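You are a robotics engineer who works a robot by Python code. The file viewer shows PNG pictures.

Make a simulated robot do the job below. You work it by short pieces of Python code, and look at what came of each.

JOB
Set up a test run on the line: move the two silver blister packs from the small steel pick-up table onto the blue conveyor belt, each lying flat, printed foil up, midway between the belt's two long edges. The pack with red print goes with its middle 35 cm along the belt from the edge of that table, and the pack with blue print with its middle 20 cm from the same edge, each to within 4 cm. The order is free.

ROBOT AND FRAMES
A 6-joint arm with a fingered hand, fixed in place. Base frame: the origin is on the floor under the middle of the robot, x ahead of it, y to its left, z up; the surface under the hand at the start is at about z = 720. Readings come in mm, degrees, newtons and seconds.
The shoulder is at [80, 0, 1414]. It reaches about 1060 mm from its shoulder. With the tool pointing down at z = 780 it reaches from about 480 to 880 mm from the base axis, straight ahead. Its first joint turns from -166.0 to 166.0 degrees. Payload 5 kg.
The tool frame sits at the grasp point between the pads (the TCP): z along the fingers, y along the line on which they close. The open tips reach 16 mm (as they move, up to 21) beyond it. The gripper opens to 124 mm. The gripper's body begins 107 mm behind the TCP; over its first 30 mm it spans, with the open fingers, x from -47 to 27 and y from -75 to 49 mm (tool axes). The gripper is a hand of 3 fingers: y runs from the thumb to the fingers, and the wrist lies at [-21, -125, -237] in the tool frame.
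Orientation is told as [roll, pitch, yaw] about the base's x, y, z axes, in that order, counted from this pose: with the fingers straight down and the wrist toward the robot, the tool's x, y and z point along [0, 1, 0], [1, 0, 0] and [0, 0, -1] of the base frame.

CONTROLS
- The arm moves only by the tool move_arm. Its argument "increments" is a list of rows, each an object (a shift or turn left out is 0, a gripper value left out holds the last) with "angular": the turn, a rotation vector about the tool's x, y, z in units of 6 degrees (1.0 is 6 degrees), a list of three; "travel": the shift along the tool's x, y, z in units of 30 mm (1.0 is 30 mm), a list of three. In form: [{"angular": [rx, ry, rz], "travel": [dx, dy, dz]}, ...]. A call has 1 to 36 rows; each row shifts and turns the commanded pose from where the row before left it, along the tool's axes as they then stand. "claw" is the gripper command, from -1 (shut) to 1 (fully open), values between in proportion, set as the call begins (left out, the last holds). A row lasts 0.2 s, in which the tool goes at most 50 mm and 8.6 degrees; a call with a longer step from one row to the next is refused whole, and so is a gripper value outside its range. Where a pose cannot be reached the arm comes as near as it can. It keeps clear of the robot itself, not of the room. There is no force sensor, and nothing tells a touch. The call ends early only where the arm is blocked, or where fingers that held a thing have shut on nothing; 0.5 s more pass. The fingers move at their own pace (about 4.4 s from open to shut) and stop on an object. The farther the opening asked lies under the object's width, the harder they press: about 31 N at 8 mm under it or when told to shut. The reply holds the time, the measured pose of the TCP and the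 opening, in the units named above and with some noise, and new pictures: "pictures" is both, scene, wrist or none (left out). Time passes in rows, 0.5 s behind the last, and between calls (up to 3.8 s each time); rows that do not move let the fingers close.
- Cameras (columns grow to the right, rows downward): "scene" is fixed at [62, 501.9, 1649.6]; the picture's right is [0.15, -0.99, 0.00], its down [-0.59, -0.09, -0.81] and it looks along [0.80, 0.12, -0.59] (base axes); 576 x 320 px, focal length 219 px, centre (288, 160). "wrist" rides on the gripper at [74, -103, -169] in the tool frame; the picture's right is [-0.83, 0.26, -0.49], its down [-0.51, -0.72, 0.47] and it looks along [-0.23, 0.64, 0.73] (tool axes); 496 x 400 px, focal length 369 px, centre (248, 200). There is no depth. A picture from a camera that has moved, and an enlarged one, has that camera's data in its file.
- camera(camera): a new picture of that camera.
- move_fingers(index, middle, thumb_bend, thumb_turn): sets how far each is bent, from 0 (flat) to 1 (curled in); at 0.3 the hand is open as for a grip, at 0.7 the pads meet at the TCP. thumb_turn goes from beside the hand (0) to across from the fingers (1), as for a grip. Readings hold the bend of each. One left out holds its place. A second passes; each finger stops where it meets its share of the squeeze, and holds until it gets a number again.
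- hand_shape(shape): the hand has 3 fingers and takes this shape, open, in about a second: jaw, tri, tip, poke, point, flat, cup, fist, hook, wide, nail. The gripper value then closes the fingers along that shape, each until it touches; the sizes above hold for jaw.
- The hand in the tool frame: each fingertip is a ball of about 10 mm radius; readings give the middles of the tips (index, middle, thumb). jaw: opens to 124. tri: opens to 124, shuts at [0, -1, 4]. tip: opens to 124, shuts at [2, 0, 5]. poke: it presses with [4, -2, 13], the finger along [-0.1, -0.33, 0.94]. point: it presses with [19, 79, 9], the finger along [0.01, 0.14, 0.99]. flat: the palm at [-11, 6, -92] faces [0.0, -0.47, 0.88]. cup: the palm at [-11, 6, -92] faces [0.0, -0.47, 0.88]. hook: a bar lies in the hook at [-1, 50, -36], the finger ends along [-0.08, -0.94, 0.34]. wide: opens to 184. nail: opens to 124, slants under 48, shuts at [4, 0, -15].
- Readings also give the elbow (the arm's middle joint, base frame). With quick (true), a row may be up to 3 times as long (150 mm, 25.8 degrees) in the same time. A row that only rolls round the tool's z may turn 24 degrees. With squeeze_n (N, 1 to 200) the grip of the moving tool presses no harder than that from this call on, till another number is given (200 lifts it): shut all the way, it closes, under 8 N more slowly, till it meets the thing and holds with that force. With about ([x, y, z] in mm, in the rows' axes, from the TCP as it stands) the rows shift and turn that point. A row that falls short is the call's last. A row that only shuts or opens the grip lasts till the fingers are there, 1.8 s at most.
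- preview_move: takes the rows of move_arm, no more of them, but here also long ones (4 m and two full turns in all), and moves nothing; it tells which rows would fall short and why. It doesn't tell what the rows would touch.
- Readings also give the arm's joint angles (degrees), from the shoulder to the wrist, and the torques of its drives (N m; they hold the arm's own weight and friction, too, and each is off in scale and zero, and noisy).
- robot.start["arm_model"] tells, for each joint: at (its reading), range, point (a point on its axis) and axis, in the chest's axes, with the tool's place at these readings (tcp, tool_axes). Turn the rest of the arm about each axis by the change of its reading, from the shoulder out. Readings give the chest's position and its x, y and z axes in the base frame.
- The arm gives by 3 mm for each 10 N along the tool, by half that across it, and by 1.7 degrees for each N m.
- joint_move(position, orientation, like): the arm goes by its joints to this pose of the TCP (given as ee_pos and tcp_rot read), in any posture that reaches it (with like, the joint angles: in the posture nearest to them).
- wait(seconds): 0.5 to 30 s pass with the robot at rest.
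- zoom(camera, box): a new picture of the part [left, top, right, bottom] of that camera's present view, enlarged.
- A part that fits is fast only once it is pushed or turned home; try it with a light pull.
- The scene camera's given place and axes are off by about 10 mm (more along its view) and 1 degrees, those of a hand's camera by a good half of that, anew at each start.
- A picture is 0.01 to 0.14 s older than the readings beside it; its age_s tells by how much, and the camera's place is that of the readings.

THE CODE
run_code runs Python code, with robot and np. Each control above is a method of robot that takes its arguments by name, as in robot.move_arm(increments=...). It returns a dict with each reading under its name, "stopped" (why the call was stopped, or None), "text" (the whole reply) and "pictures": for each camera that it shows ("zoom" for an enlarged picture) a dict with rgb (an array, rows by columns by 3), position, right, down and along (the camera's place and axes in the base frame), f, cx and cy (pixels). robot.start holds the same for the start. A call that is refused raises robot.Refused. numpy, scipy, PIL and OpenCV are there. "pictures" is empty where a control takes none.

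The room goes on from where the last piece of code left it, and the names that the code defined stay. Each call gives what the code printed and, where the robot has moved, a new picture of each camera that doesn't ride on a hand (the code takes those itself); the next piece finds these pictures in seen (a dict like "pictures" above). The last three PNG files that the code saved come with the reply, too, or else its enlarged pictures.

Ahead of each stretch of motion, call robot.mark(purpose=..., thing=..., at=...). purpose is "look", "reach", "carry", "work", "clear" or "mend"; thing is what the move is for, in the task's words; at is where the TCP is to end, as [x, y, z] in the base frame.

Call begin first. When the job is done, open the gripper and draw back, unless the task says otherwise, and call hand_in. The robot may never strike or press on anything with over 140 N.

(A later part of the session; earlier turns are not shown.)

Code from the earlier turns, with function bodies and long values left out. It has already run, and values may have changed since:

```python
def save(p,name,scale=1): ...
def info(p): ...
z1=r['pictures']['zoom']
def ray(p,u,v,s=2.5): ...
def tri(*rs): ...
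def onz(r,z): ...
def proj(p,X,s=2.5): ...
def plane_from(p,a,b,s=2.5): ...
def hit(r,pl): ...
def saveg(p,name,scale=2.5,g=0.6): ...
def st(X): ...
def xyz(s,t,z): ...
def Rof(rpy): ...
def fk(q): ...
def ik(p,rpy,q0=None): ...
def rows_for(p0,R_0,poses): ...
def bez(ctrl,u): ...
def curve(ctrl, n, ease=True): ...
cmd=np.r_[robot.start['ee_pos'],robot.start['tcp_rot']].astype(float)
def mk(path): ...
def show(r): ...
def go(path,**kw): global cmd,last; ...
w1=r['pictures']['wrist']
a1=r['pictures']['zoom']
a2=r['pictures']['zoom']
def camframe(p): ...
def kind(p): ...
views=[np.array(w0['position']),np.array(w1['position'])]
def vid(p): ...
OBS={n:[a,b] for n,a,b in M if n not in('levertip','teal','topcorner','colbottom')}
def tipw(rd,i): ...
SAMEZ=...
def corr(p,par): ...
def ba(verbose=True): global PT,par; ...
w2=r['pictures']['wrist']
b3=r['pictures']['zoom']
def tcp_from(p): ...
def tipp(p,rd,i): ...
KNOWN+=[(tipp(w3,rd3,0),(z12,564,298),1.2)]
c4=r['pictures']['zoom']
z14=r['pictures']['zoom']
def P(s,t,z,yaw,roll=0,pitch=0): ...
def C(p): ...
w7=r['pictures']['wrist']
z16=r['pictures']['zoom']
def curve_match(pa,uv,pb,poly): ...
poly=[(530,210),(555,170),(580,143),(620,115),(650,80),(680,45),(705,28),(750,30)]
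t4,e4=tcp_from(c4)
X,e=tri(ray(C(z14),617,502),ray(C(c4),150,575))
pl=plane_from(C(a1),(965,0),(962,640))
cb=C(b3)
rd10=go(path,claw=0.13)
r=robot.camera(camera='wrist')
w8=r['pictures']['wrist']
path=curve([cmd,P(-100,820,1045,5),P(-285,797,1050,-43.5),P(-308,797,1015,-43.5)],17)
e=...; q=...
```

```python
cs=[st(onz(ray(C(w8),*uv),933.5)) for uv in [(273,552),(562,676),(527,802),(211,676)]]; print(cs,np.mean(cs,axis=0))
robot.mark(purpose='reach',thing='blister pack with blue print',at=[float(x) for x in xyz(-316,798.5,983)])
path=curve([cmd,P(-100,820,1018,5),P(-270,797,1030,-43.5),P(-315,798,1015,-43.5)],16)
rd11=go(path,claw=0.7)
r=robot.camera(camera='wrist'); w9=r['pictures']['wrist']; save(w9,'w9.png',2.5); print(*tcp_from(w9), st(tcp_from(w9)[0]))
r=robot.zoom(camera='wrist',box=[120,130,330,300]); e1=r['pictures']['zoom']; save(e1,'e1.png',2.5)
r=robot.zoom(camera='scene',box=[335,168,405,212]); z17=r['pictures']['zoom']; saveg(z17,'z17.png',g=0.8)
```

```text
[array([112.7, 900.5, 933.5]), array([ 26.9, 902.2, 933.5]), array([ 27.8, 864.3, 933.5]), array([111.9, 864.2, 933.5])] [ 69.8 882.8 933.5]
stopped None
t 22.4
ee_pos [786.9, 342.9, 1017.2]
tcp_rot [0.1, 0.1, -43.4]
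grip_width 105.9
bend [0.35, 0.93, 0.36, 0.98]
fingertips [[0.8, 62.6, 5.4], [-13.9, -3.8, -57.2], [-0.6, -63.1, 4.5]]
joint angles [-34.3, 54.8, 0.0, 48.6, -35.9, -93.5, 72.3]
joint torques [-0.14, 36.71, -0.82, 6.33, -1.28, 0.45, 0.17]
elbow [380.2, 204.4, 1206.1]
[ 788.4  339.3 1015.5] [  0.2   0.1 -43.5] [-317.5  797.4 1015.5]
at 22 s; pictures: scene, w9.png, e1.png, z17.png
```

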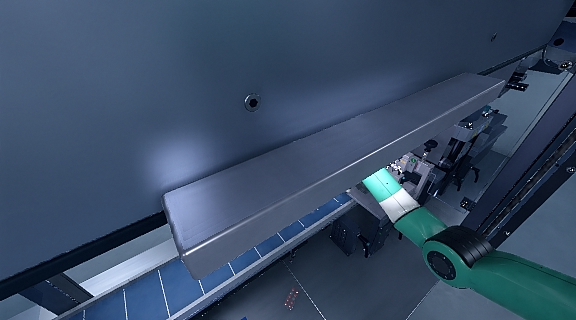

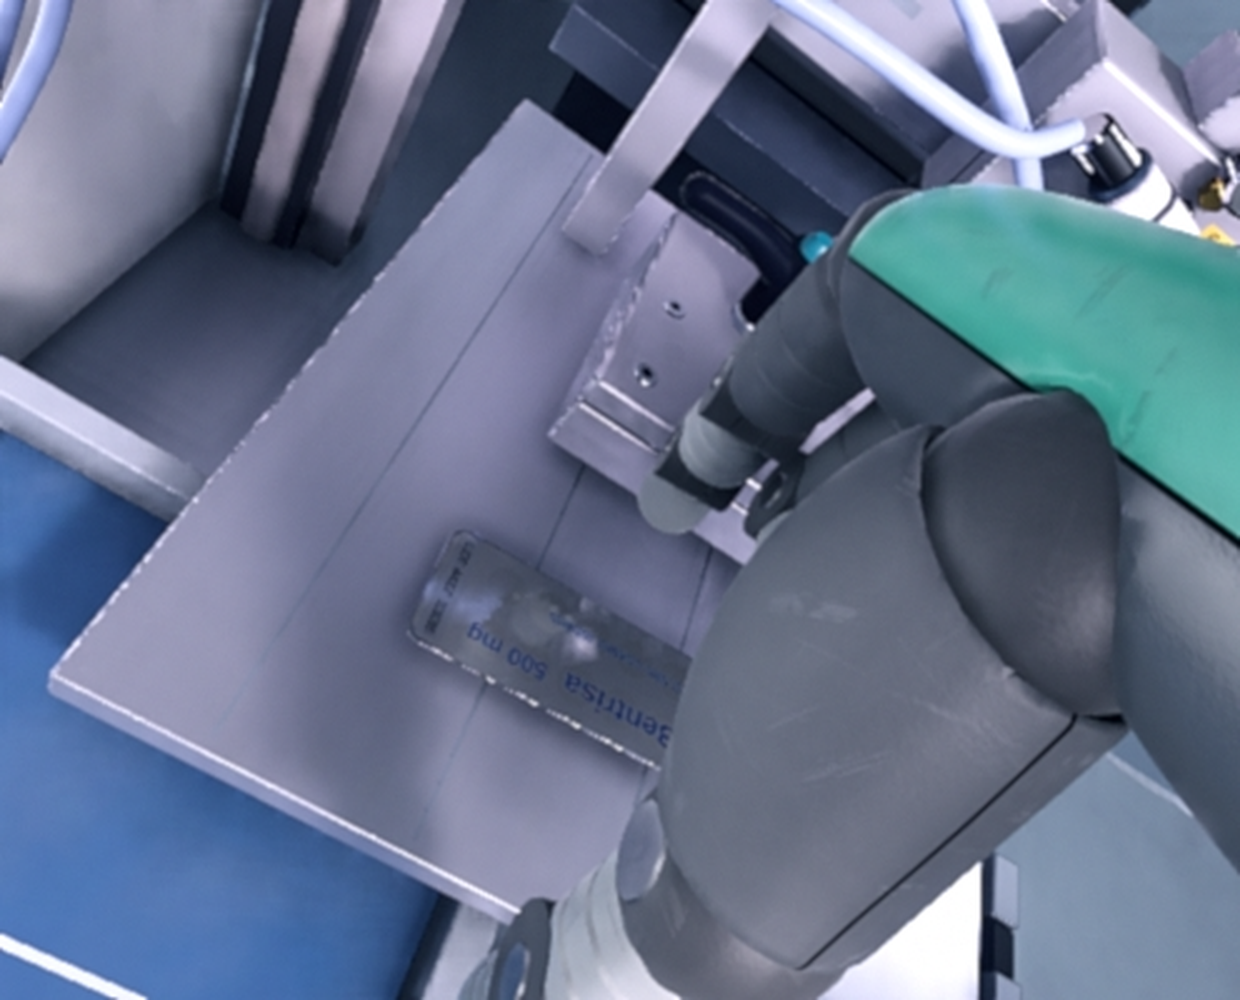

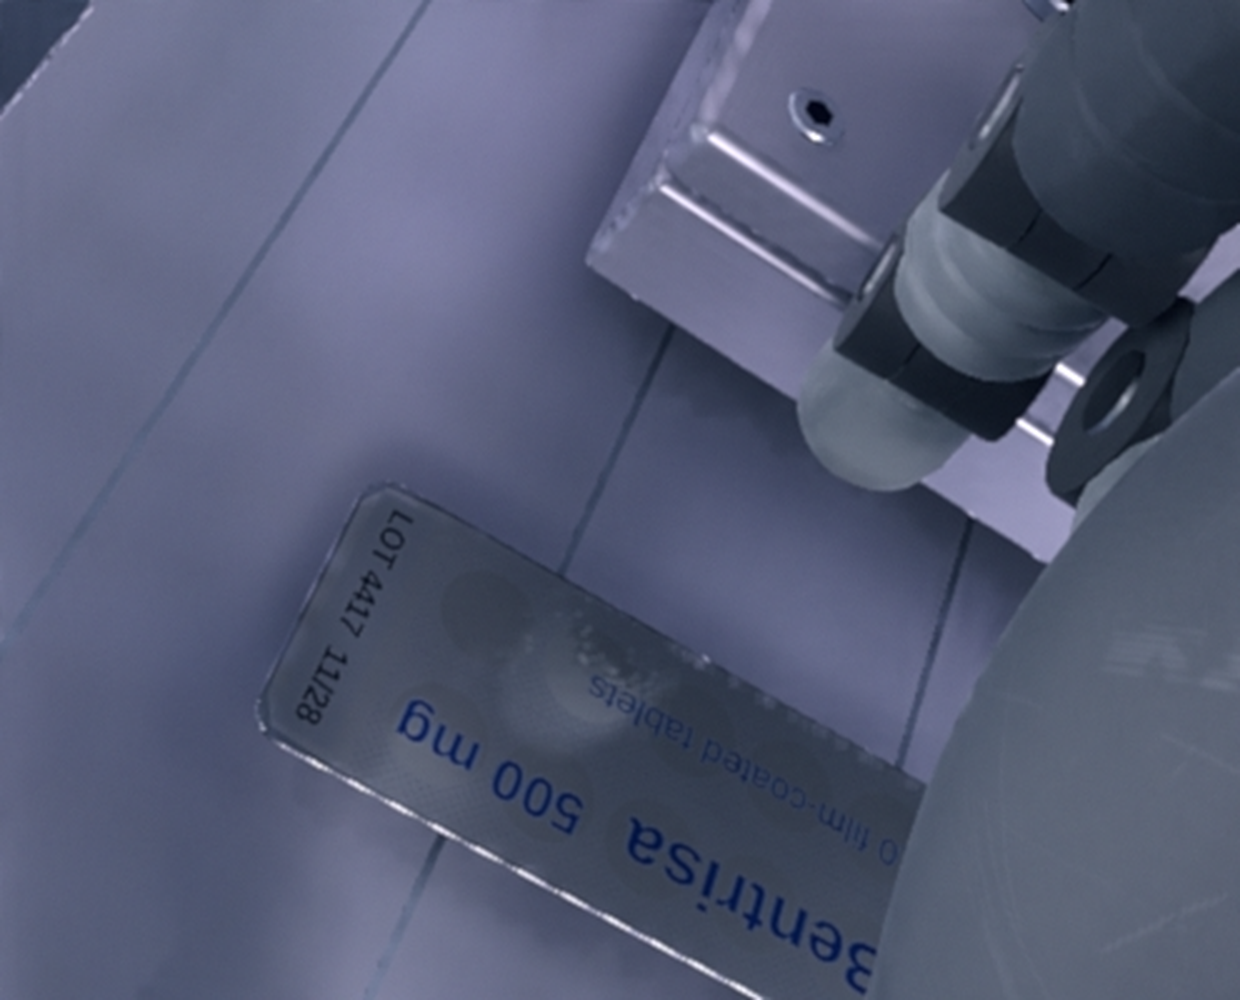

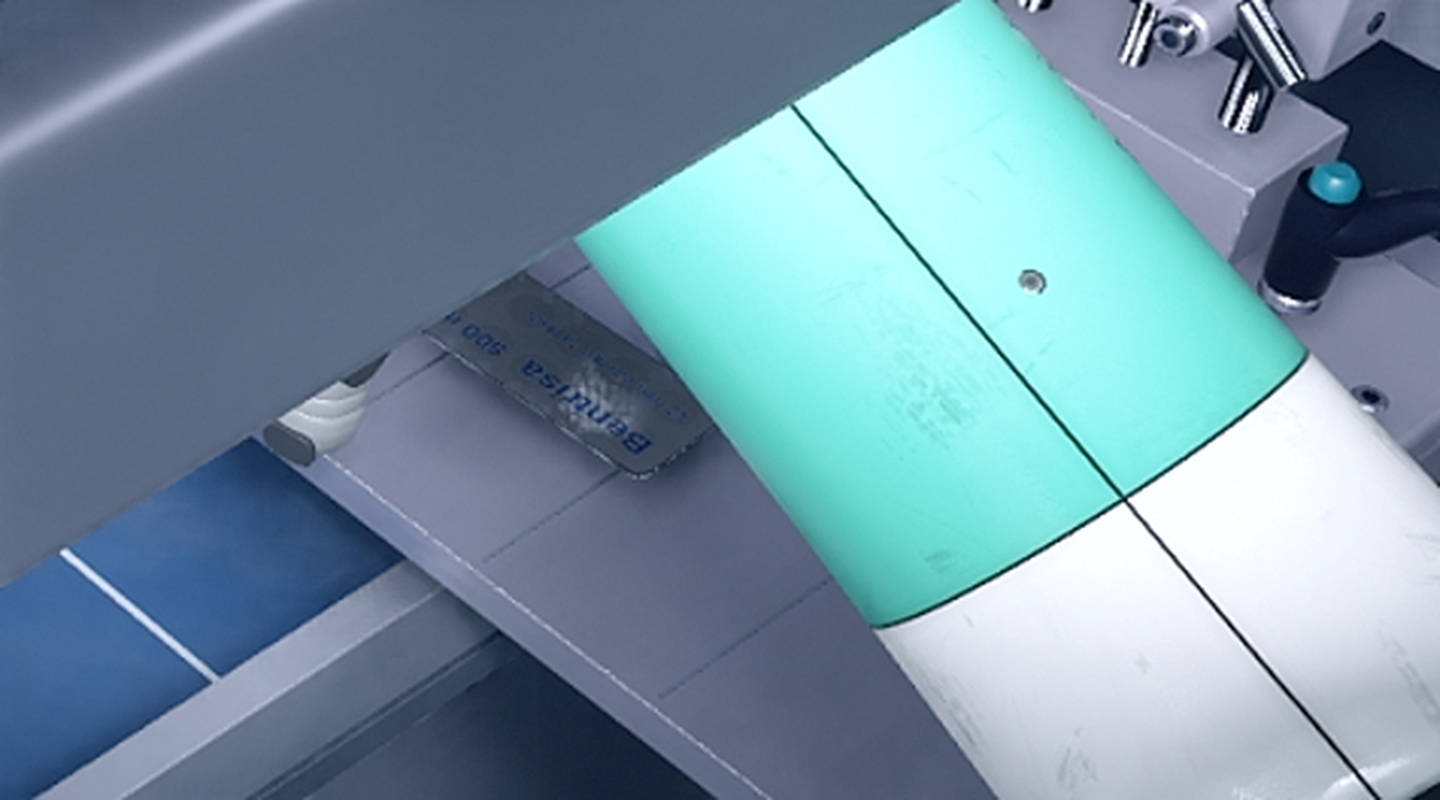

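```python
views.append(np.array(w9['position']))
for n,o in [('blue3',(e1,376,475)),('blue4',(e1,250,727)),('tabfar',(w9,50,677))]: OBS[n].append(o)
OBS['screwC']=[(e1,819,113),(a2,946,548)]; OBS['screwD']=[(w9,675,305),(a2,1115,620)]; SAMEZ[2]+=['screwC','screwD']
KNOWN+=[(tipp(w9,rd11,0),(e1,878,410),1.2)]
ba(['g1','g2','g3','g4','blue1','blue2','blue3','blue4','tpc','tabfar','screwC','line1','railc'])
t9,e9=tcp_from(w9); R9=Rof(e9)
for n in ['blue1','blue2','blue3','blue4']: print(n,R9.T@(PT[n]-t9))
for uv in [(587,262),(1042,562)]: X=onz(ray(C(e1),*uv),980); print('plate low',st(X),R9.T@(X-t9))
for uv in [(710,137),(1080,383)]: X=onz(ray(C(e1),*uv),1010); print('plate top',st(X),R9.T@(X-t9))
for n,uv,xx in [('PIP',(995,105),14),('DIP',(880,268),11.5)]:
    print(n,[R9.T@(hit(ray(C(e1),*uv),(t9+R9[:,0]*x,R9[:,0]))-t9) for x in (xx-1,xx,xx+1)])
print('index tip',st(tipp(w9,rd11,0)))
```

```text
rms 0.4674636516928843 max 1.9179337606888465
[[-14.19 -10.41   3.19  -0.62  -0.99  -0.1 ]
 [  2.89   0.19   4.36   0.4    0.56   0.13]
 [  0.1    0.01  -0.    -0.03   0.02  -0.02]
 [ -0.14  -0.     0.24   0.05   0.03  -0.  ]
 [  0.21  -0.17  -0.22   0.02  -0.01   0.02]
 [  0.16  -0.03   0.03   0.     0.02   0.  ]
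 [ -0.33   0.19  -0.03  -0.03  -0.06  -0.  ]]
[4.46 3.22 3.37 0.19 0.25 0.14 0.89 0.84 1.4  0.19 0.17 0.15]
g1 [705.4 306.6 972.3] [-282.   715.6  972.3] [0.8 0.6 1.2]
g2 [741.1 341.9 972.3] [-282.2  765.8  972.3] [0.9 0.6 1.2]
g3 [776.6 377.1 972.4] [-282.5  815.8  972.4] [1.  0.7 1.2]
tpc [ 740.7  176.  1013. ] [-399.3  648.2 1013. ] [1.5 0.6 1.8]
blue1 [765.2 305.9 978.6] [-324.8  757.4  978.6] [0.7 0.6 1. ]
blue2 [791.5 281.9 978.8] [-360.3  759.   978.8] [0.7 0.5 1. ]
g4 [812.5 412.6 972.3] [-282.7  866.3  972.3] [1.1 0.9 1.2]
tabfar [834.2 439.5 971.1] [-279.1  900.7  971.1] [0.9 0.9 1.1]
railc [925.6 439.6 945.6] [-343.6  965.4  945.6] [4.5 2.7 3.7]
blue3 [849.5 342.6 978.9] [-358.4  842.9  978.9] [0.7 0.7 0.9]
blue4 [823.3 367.1 978.8] [-322.6  841.8  978.8] [0.7 0.7 0.9]
line1 [854.5 517.  927.4] [-238.6  969.8  927.4] [4.  4.  4.1]
screwC [ 871.   289.6 1015.1] [-411.1  820.7 1015.1] [0.7 0.7 1. ]
tip [469.9 326.1] (478, 327)
tip [1126.2  256.2] (1117, 258)
tip [759.4 577. ] (745, 568)
tip [945.5 961.8] (935, 950)
tip [609.2 224. ] (620, 224)
tip [796.9 126.4] (792, 125)
tip [553.4 296.1] (564, 298)
tip [874.6 406.6] (878, 410)
blue1 [-40.3   6.2  36.8]
blue2 [-39.6  41.8  36.6]
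blue3 [44.4 42.1 36.7]
blue4 [44.1  6.3 36.9]
plate low [-402.7  832.2  980. ] [32.4 86.1 35.5]
plate low [-401.5  758.6  980. ] [-41.1  83.   35.3]
plate top [-402.5  830.5 1010. ] [30.8 85.8  5.5]
plate top [-402.6  775.3 1010. ] [-24.4  84.5   5.3]
PIP [array([ 13. ,  72.2, -32.3]), array([ 14. ,  69.2, -34.7]), array([ 15. ,  66.1, -37.1])]
DIP [array([10.5, 67.9, -8.3]), array([ 11.5,  65.1, -10.9]), array([ 12.5,  62.3, -13.6])]
index tip [-380.1  799.8 1010. ]
at 22 s; pictures: none, as the robot has not moved
```

```python
robot.mark(purpose='reach',thing='blister pack with blue print',at=[float(x) for x in xyz(-311,797.5,986)])
rd12=go(curve([cmd,P(-311,797.5,1008,-43.5),P(-311,797.5,986,-43.5)],4))
r=robot.zoom(camera='wrist',box=[120,130,330,300]); e2=r['pictures']['zoom']; save(e2,'e2.png',2.5); print(st(tcp_from(e2)[0]))
if rd12['stopped'] is None and abs(tcp_from(e2)[0][2]-986.5)<2.5:
    robot.mark(purpose='work',thing='blister pack with blue print',at=[float(x) for x in xyz(-296,797,985)])
    rd13=go(curve([cmd,P(-296,797,985,-43.5)],6,ease=False),claw=0.15)
    r=robot.zoom(camera='wrist',box=[120,160,330,330]); e3=r['pictures']['zoom']; save(e3,'e3.png',2.5); print(st(tcp_from(e3)[0]))
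    r=robot.zoom(camera='scene',box=[335,168,405,212]); z18=r['pictures']['zoom']; saveg(z18,'z18.png',g=0.8)
```

```text
stopped None
t 23.4
ee_pos [784.0, 345.1, 986.6]
tcp_rot [0.1, 0.1, -43.3]
grip_width 105.9
bend [0.35, 0.93, 0.36, 0.98]
fingertips [[0.8, 62.6, 5.4], [-13.9, -3.8, -57.2], [-0.6, -63.1, 4.5]]
joint angles [-34.7, 53.8, 0.0, 46.1, -36.0, -90.8, 74.6]
joint torques [0.11, 36.14, -0.41, 7.0, -1.24, 0.37, 0.22]
elbow [374.8, 203.9, 1198.3]
[-313.   797.5  986.5]
stopped None
t 24.9
ee_pos [773.6, 353.6, 985.2]
tcp_rot [0.1, -0.1, -43.3]
grip_width 71.3
bend [0.47, 0.93, 0.46, 1.0]
fingertips [[0.0, 45.7, 4.5], [-13.9, -3.8, -57.2], [0.0, -47.3, 4.3]]
joint angles [-35.8, 52.8, 0.0, 47.7, -36.2, -91.9, 75.2]
joint torques [-0.18, 36.19, -0.72, 6.83, -1.3, 0.44, 0.28]
elbow [364.8, 207.1, 1193.7]
[-298.4  797.1  983.4]
at 25 s; pictures: scene, e2.png, e3.png, z18.png
```

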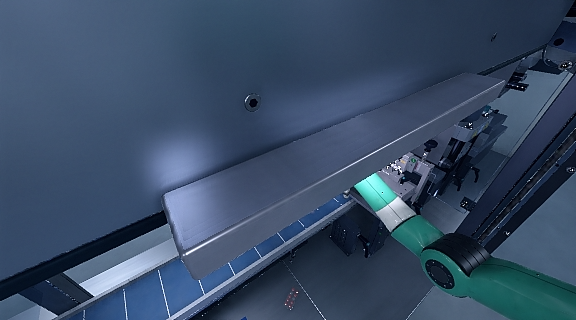

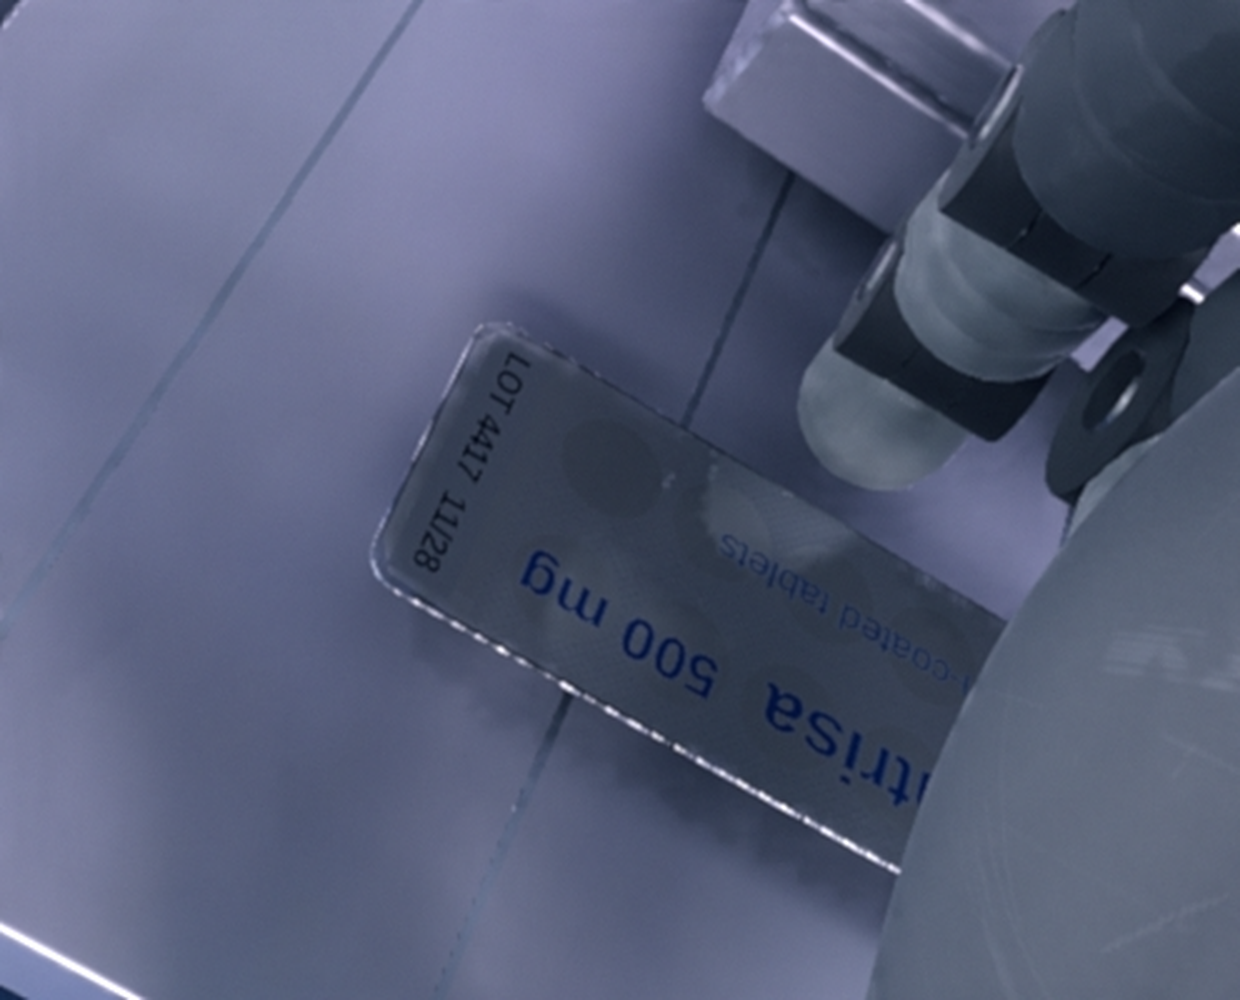

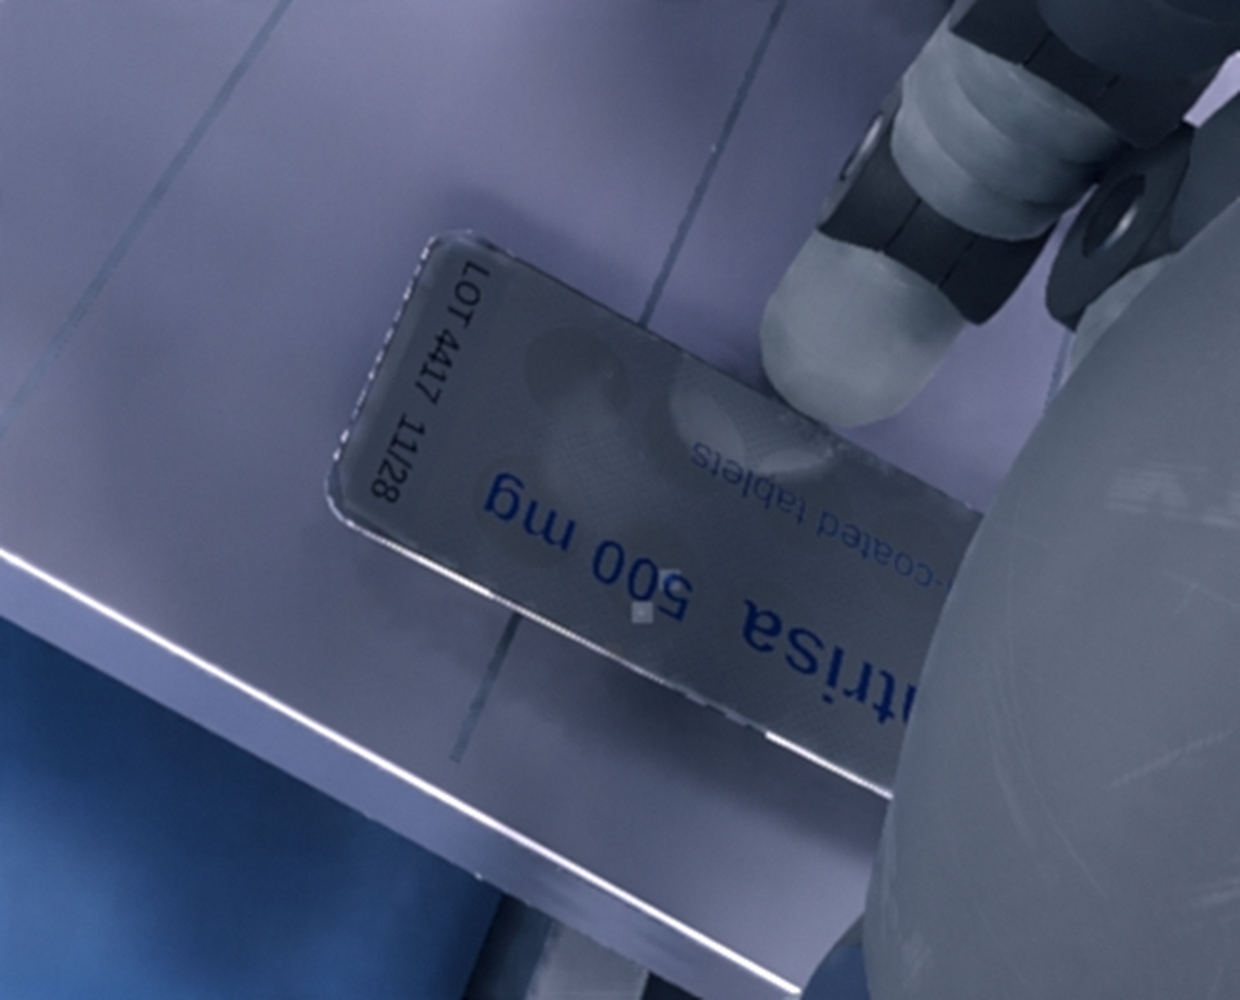

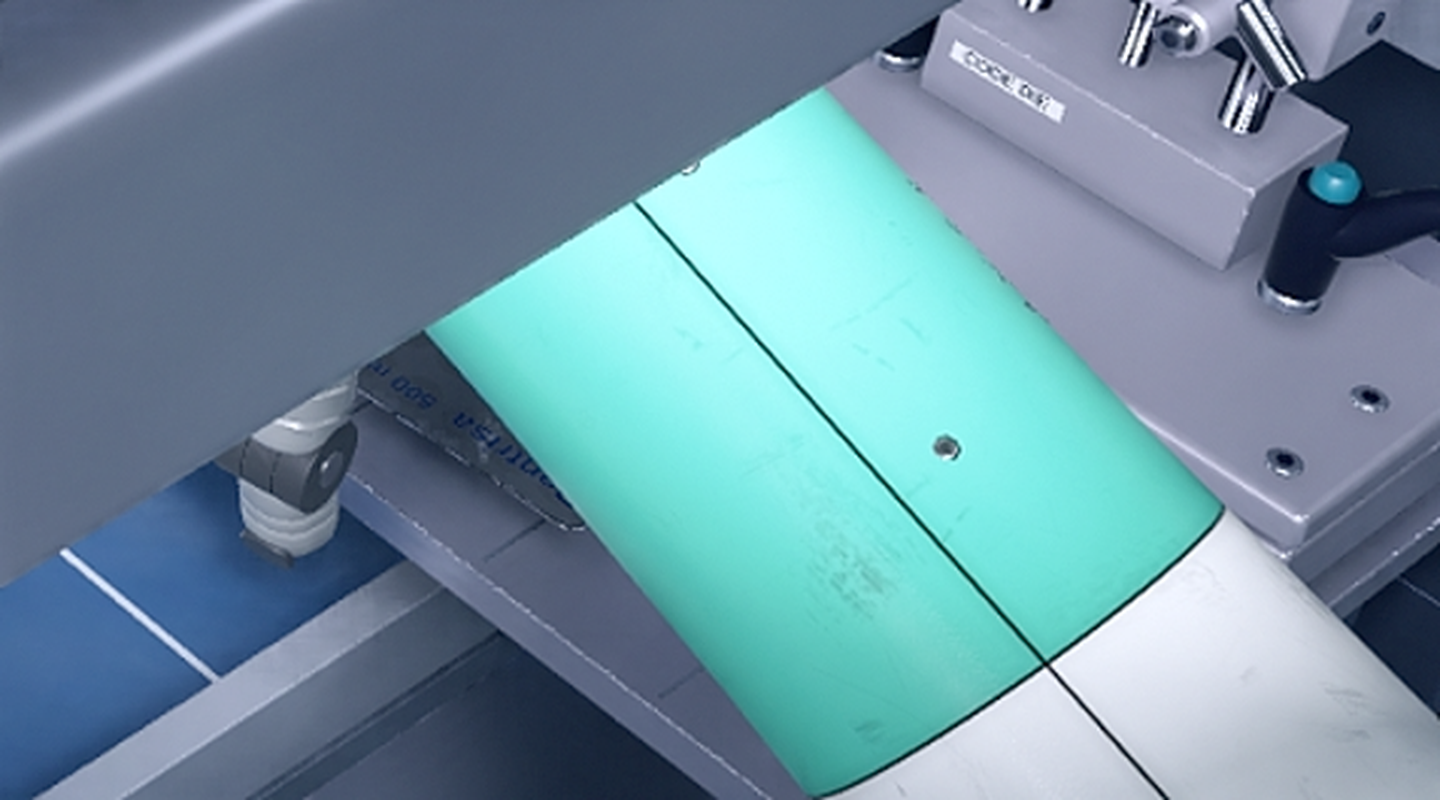

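```python
def packpose(p,pts,z=978.8):
    t,e=tcp_from(p); R=Rof(e)
    for uv in pts:
        X=onz(ray(C(p),*uv),z); print(uv,st(X),R.T@(X-t))
packpose(e3,[(443,220),(322,510),(985,515),(893,799)])
print('g3',st(onz(ray(C(e3),456,761),972.3)),st(PT['g3']))
packpose(e3,[(0,552),(800,995)],972)
```

```text
(443, 220) [-329.5  843.4  978.8] [45.4 32.4  4.8]
(322, 510) [-294.2  840.8  978.8] [43.8 -3.   4.7]
(985, 515) [-334.2  776.7  978.8] [-21.4  35.2   4.6]
(893, 799) [-298.   778.5  978.8] [-18.6  -0.9   4.6]
g3 [-282.5  818.6  972.3] [-282.5  815.8  972.4]
(0, 552) [-279.1  862.7  972. ] [ 66.  -17.5  11.6]
(800, 995) [-278.9  779.1  972. ] [-17.5 -20.   11.4]
at 25 s; pictures: none, as the robot has not moved
```

```python
robot.mark(purpose='reach',thing='blister pack with blue print',at=[float(x) for x in xyz(-310,794,963)])
path=[P(-302,796,985,-42.7),P(-307.5,795,984.5,-41.9),P(-310,794,983,-41.3),P(-310,794,979.5,-41.3),P(-310,794,975,-41.3),P(-310,794,971,-41.3)]
rd14=go(path,claw=-0.24)
r=robot.zoom(camera='wrist',box=[120,180,330,350]); e4_=r['pictures']['zoom']; saveg(e4_,'e4.png',2.5,0.8); print(st(tcp_from(e4_)[0]))
r=robot.zoom(camera='scene',box=[335,168,405,212]); z19=r['pictures']['zoom']; saveg(z19,'z19.png',g=0.8)
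```

```text
stopped None
t 26.6
ee_pos [780.2, 341.7, 972.2]
tcp_rot [0.1, 0.0, -41.4]
grip_width 48.7
bend [0.64, 0.93, 0.45, 1.0]
fingertips [[2.7, 33.2, -14.4], [-13.9, -3.8, -57.2], [2.6, -34.1, -15.8]]
joint angles [-34.6, 51.6, 0.0, 47.9, -35.7, -89.3, 73.2]
joint torques [0.02, 36.95, -0.5, 6.79, -1.24, 0.55, 0.25]
elbow [369.3, 198.1, 1189.3]
[-311.7  793.6  971. ]
at 27 s; pictures: scene, e4.png, z19.png
```

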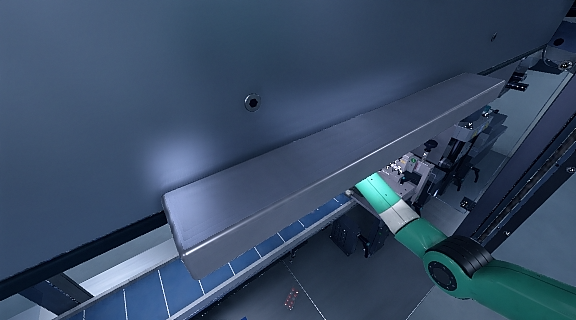

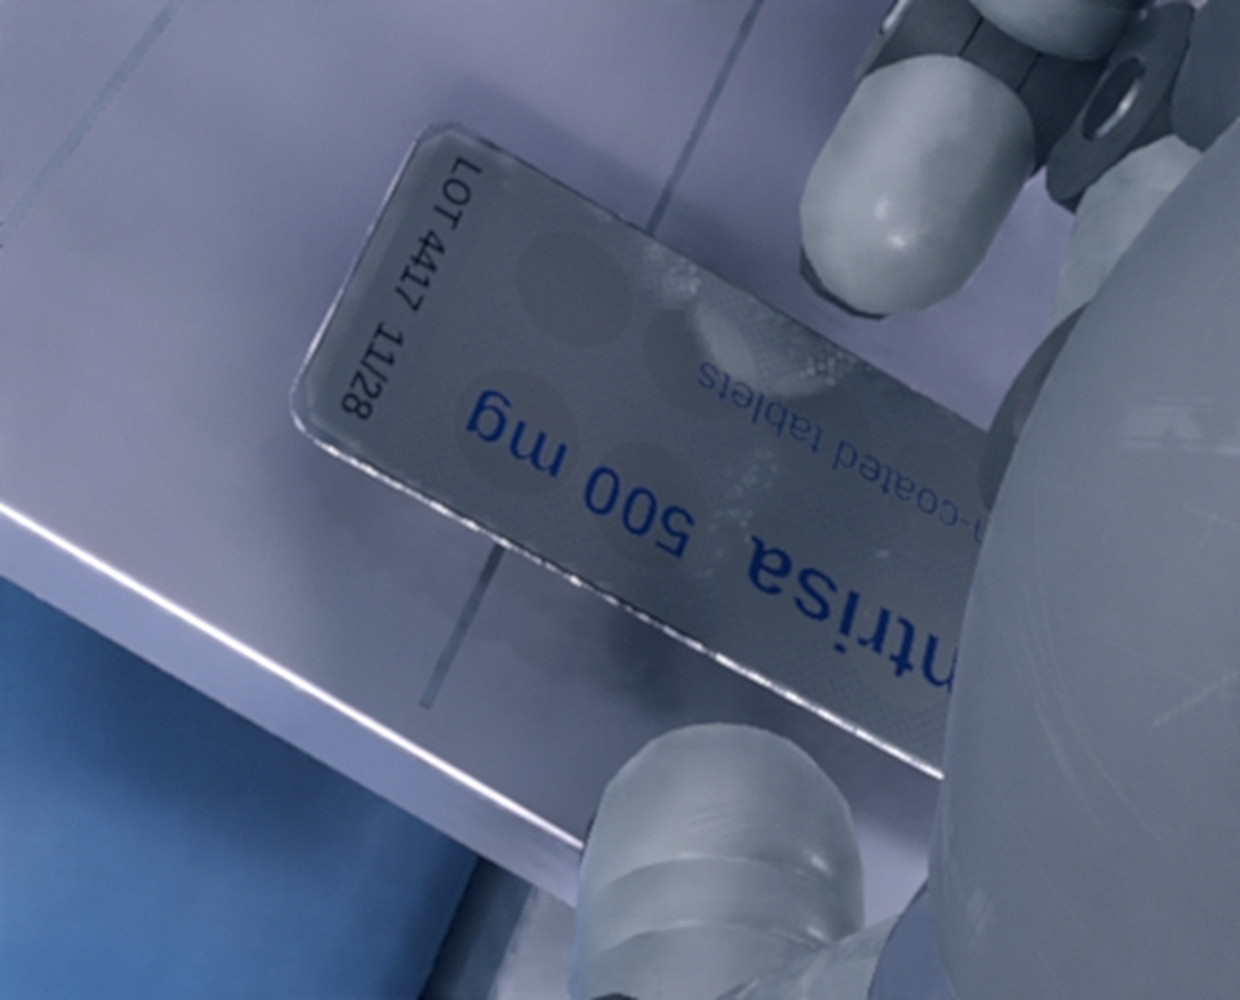

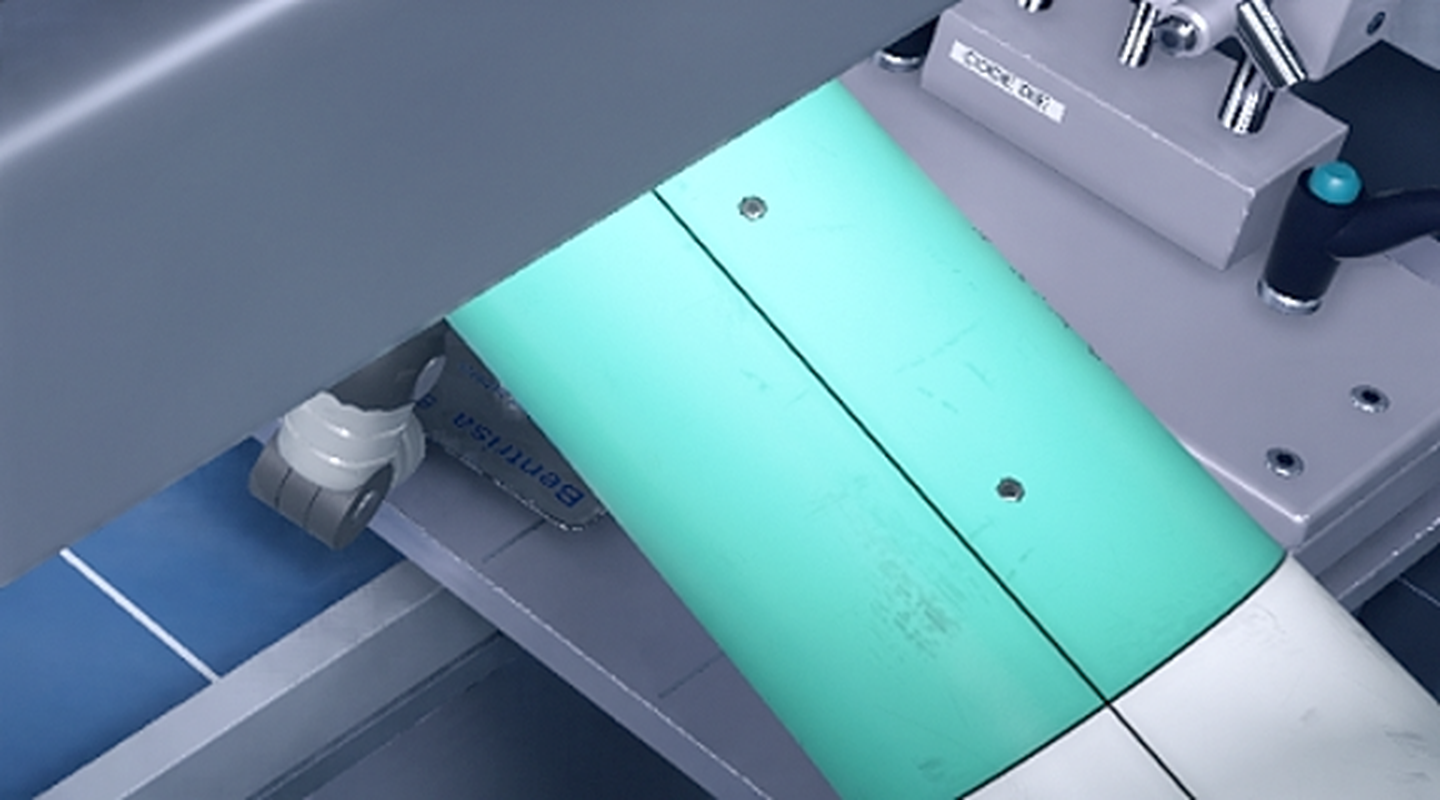

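```python
packpose(e4_,[(432,113),(283,420),(988,432),(943,777)])
print('g3',st(onz(ray(C(e4_),425,708),972.3)),st(PT['g3']))
rd15=go([P(-312.2,794.3,967,-41.3),P(-312.4,794.3,963,-41.3)])
r=robot.zoom(camera='wrist',box=[120,180,330,350]); e5_=r['pictures']['zoom']; saveg(e5_,'e5.png',2.5,0.8); print(st(tcp_from(e5_)[0]))
```

```text
(432, 113) [-329.8  842.5  978.8] [47.7 21.  -7.7]
(283, 420) [-294.7  840.2  978.8] [ 47.6 -14.1  -7.7]
(988, 432) [-334.4  778.9  978.8] [-16.   21.8  -7.8]
(943, 777) [-298.6  773.4  978.8] [-19.3 -14.2  -7.8]
g3 [-282.6  817.6  972.3] [-282.5  815.8  972.4]
stopped None
t 27.3
ee_pos [781.7, 340.3, 963.8]
tcp_rot [0.1, 0.0, -41.5]
grip_width 47.4
bend [0.64, 0.93, 0.45, 1.0]
fingertips [[2.7, 33.2, -14.4], [-13.9, -3.8, -57.2], [2.6, -34.1, -15.8]]
joint angles [-34.4, 51.6, 0.0, 46.8, -35.7, -88.3, 73.8]
joint torques [0.17, 36.39, -0.55, 6.24, -1.04, 0.44, 0.24]
elbow [369.8, 198.5, 1187.5]
[-313.2  794.1  963.8]
at 27 s; pictures: scene, e5.png
```

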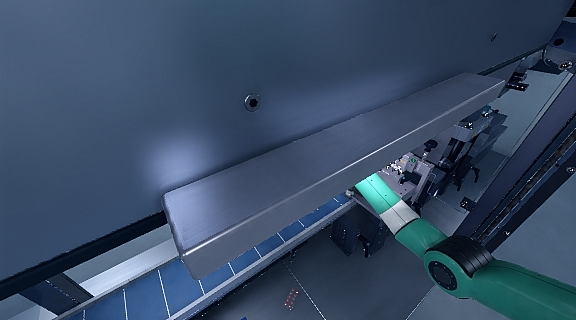

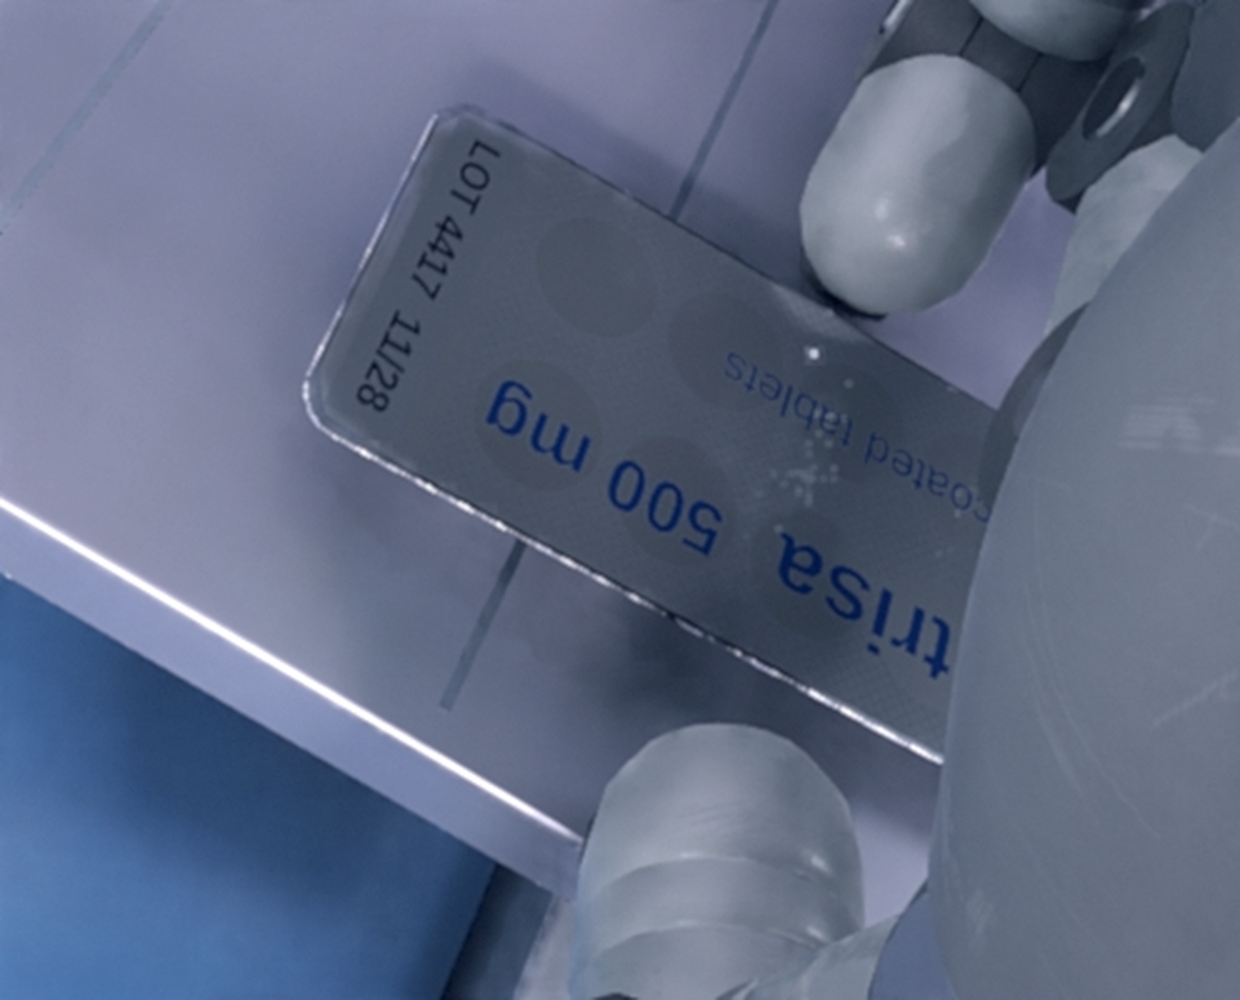

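```python
rd16=go([cmd.copy()],claw=-1,squeeze_n=5)
r=robot.zoom(camera='wrist',box=[120,180,330,350]); e6=r['pictures']['zoom']; saveg(e6,'e6.png',2.5,0.8); print(st(tcp_from(e6)[0]))
```

```text
stopped None
t 28.8
ee_pos [781.4, 340.8, 966.1]
tcp_rot [0.2, 0.0, -41.5]
grip_width 28.4
bend [0.72, 0.97, 0.5, 1.0]
fingertips [[5.1, 22.2, -14.9], [-13.0, -3.6, -64.2], [3.3, -26.0, -17.4]]
joint angles [-34.4, 51.7, 0.0, 47.0, -35.7, -88.4, 73.7]
joint torques [0.0, 32.69, -0.34, 5.66, -0.76, 0.24, 0.01]
elbow [369.8, 198.5, 1187.5]
[-314.   793.4  965. ]
at 29 s; pictures: scene, e6.png
```

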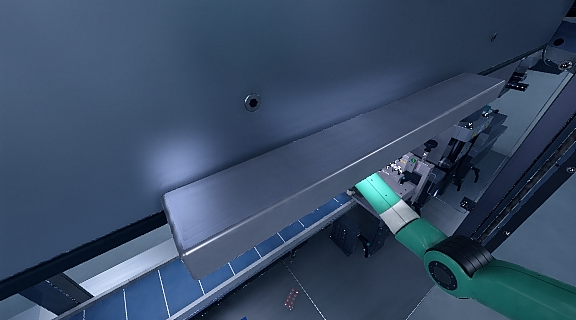

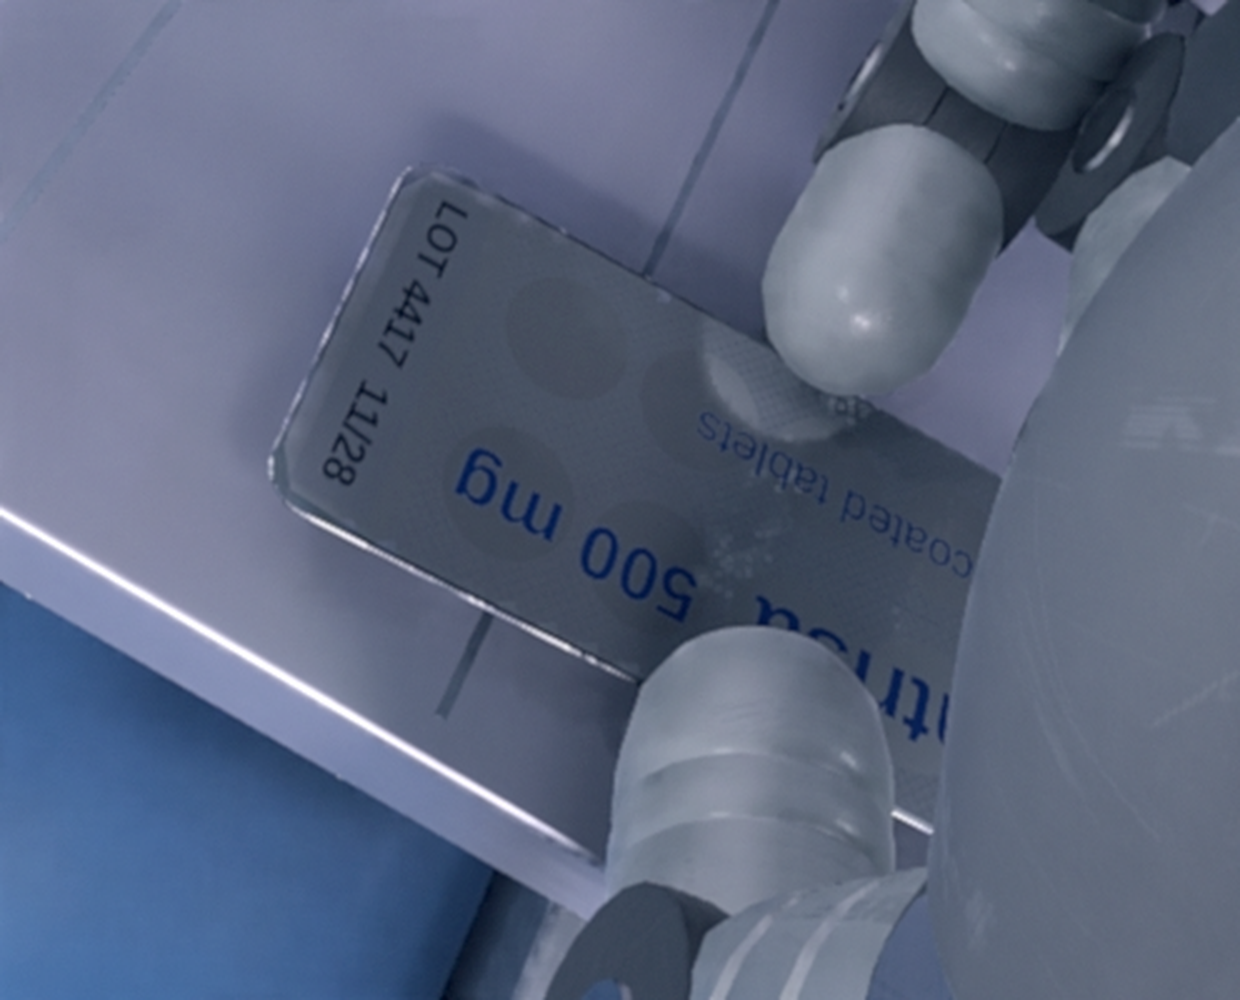

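```python
robot.mark(purpose='carry',thing='blister pack with blue print',at=[float(x) for x in xyz(-84,881,923)])
rd17=go([cmd+np.r_[0,0,8*k,0,0,0] for k in (1,2,3)])
r=robot.zoom(camera='wrist',box=[120,180,330,350]); e7=r['pictures']['zoom']; saveg(e7,'e7.png',2.5,0.8); print(st(tcp_from(e7)[0]))
```

```text
stopped None
t 29.8
ee_pos [782.0, 341.0, 988.3]
tcp_rot [0.3, 0.1, -41.4]
grip_width 24.3
bend [0.72, 1.0, 0.5, 1.0]
fingertips [[4.6, 21.2, -15.7], [-12.7, -3.4, -68.7], [2.7, -24.5, -16.5]]
joint angles [-34.4, 51.8, 0.0, 50.1, -35.7, -91.0, 71.7]
joint torques [-0.72, 36.55, -0.77, 6.88, -1.3, 0.39, 0.25]
elbow [369.3, 199.1, 1188.9]
[-313.7  792.7  987.7]
at 30 s; pictures: scene, e7.png
```

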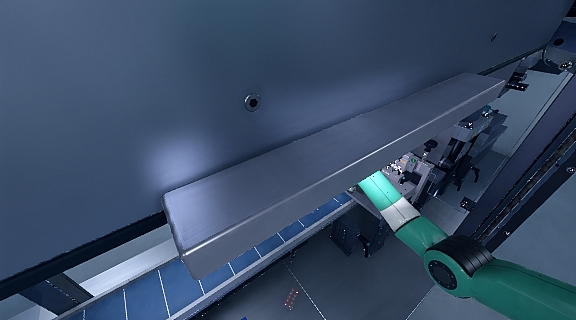

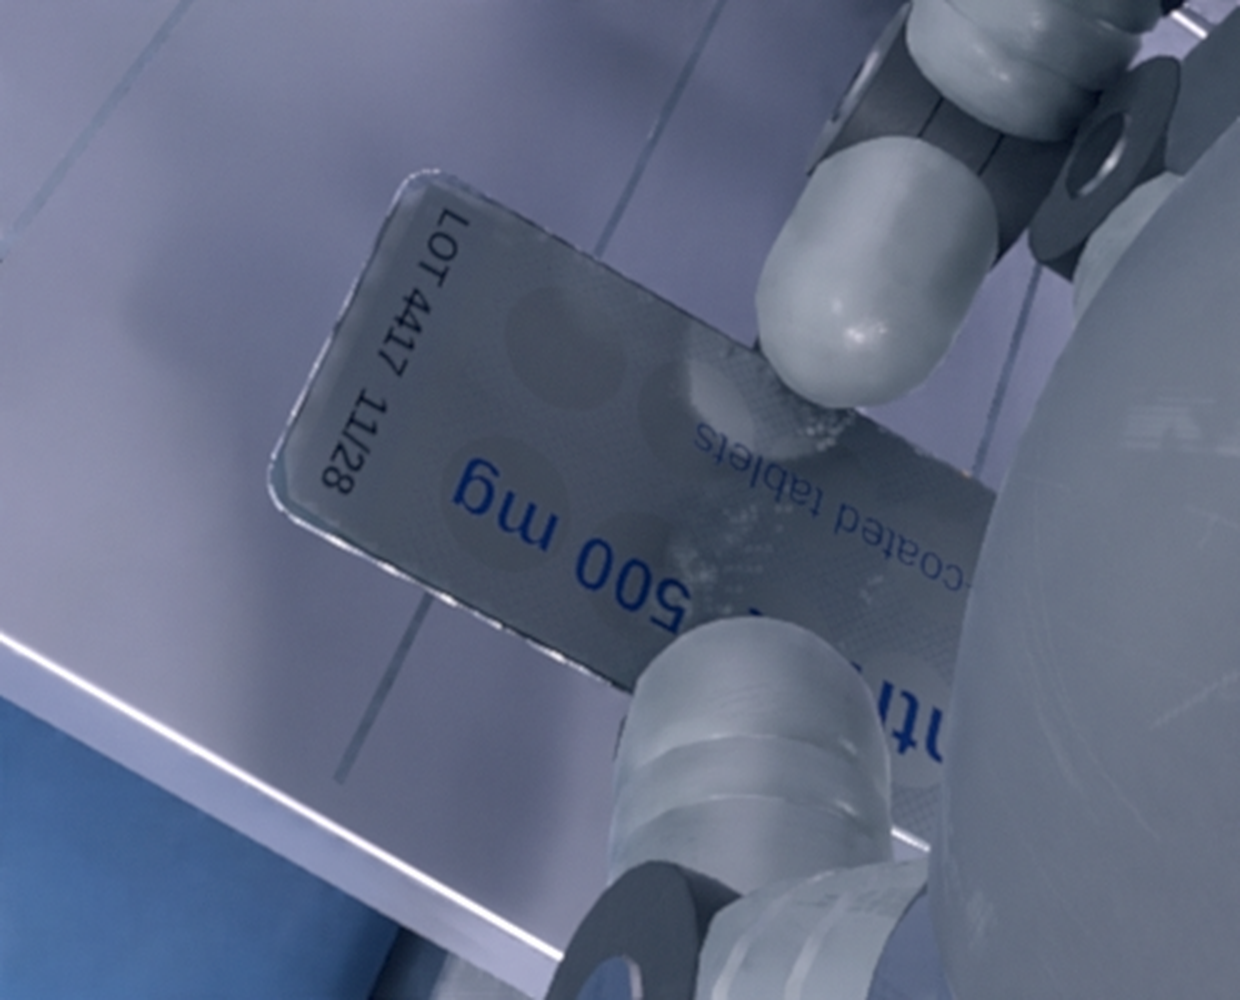

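```python
packpose(e7,[(413,160),(259,500)],tcp_from(e7)[0][2]+12.5)
path=curve([cmd,P(-250,812,1003,-25),P(-110,875,1000,44),P(-84,881,978,45),P(-84,881,931,45)],15)+[P(-84,881,926,45),P(-84,881,922.5,45)]
print(max(np.linalg.norm(x['angular'])*6 for x in mk(path)),max(np.linalg.norm(x['travel'])*30 for x in mk(path)))
for p in path: print(st(p[:3]),round(p[5]))
pv=robot.preview_move(increments=mk(path))['text']; print(pv)
if pv.startswith('every row'):
    rd18=go(path)
    r=robot.camera(camera='wrist'); w10=r['pictures']['wrist']; save(w10,'w10.png',2.5); print(st(tcp_from(w10)[0]))
```

```text
(413, 160) [-322.6  841.3 1000.2] [ 48.   11.9 -12.4]
(259, 500) [-287.1  838.3 1000.2] [ 47.2 -23.7 -12.4]
8.635852953136803 22.553140635620665
[-303.6  796.9  989. ] -39
[-291.7  800.9  991.1] -35
[-277.1  806.   993. ] -30
[-260.3  812.2  994.6] -23
[-241.8  819.3  995.6] -16
[-221.9  827.1  995.9] -8
[-201.3  835.3  995.6] 0
[-180.4  843.7  994.2] 9
[-159.8  852.   991.9] 18
[-140.   859.9  988.1] 26
[-121.6  867.2  982.6] 33
[-105.1  873.6  974.4] 39
[-91.9 878.4 961.7] 43
[-85.1 880.7 944.7] 45
[-84. 881. 931.] 45
[-84. 881. 926.] 45
[-84.  881.  922.5] 45
every row is in reach
fingertips at the last pose, as now bent (base frame): [[693.0, 581.0, 938.0], [689.0, 551.0, 992.0], [662.0, 547.0, 939.0]]
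stopped None
t 33.4
ee_pos [681.5, 563.0, 926.2]
tcp_rot [-0.1, 0.1, 44.9]
grip_width 24.4
bend [0.72, 1.0, 0.5, 1.0]
fingertips [[4.8, 20.7, -13.5], [-12.7, -3.4, -68.7], [2.7, -24.5, -16.5]]
joint angles [-41.1, 47.2, 0.0, 49.4, 2.5, -59.9, -4.3]
joint torques [-0.92, 32.81, -0.48, 5.89, 0.22, 1.3, 0.21]
elbow [329.6, 218.8, 1160.7]
[-84.1 882.1 924.7]
at 33 s; pictures: scene, w10.png
```

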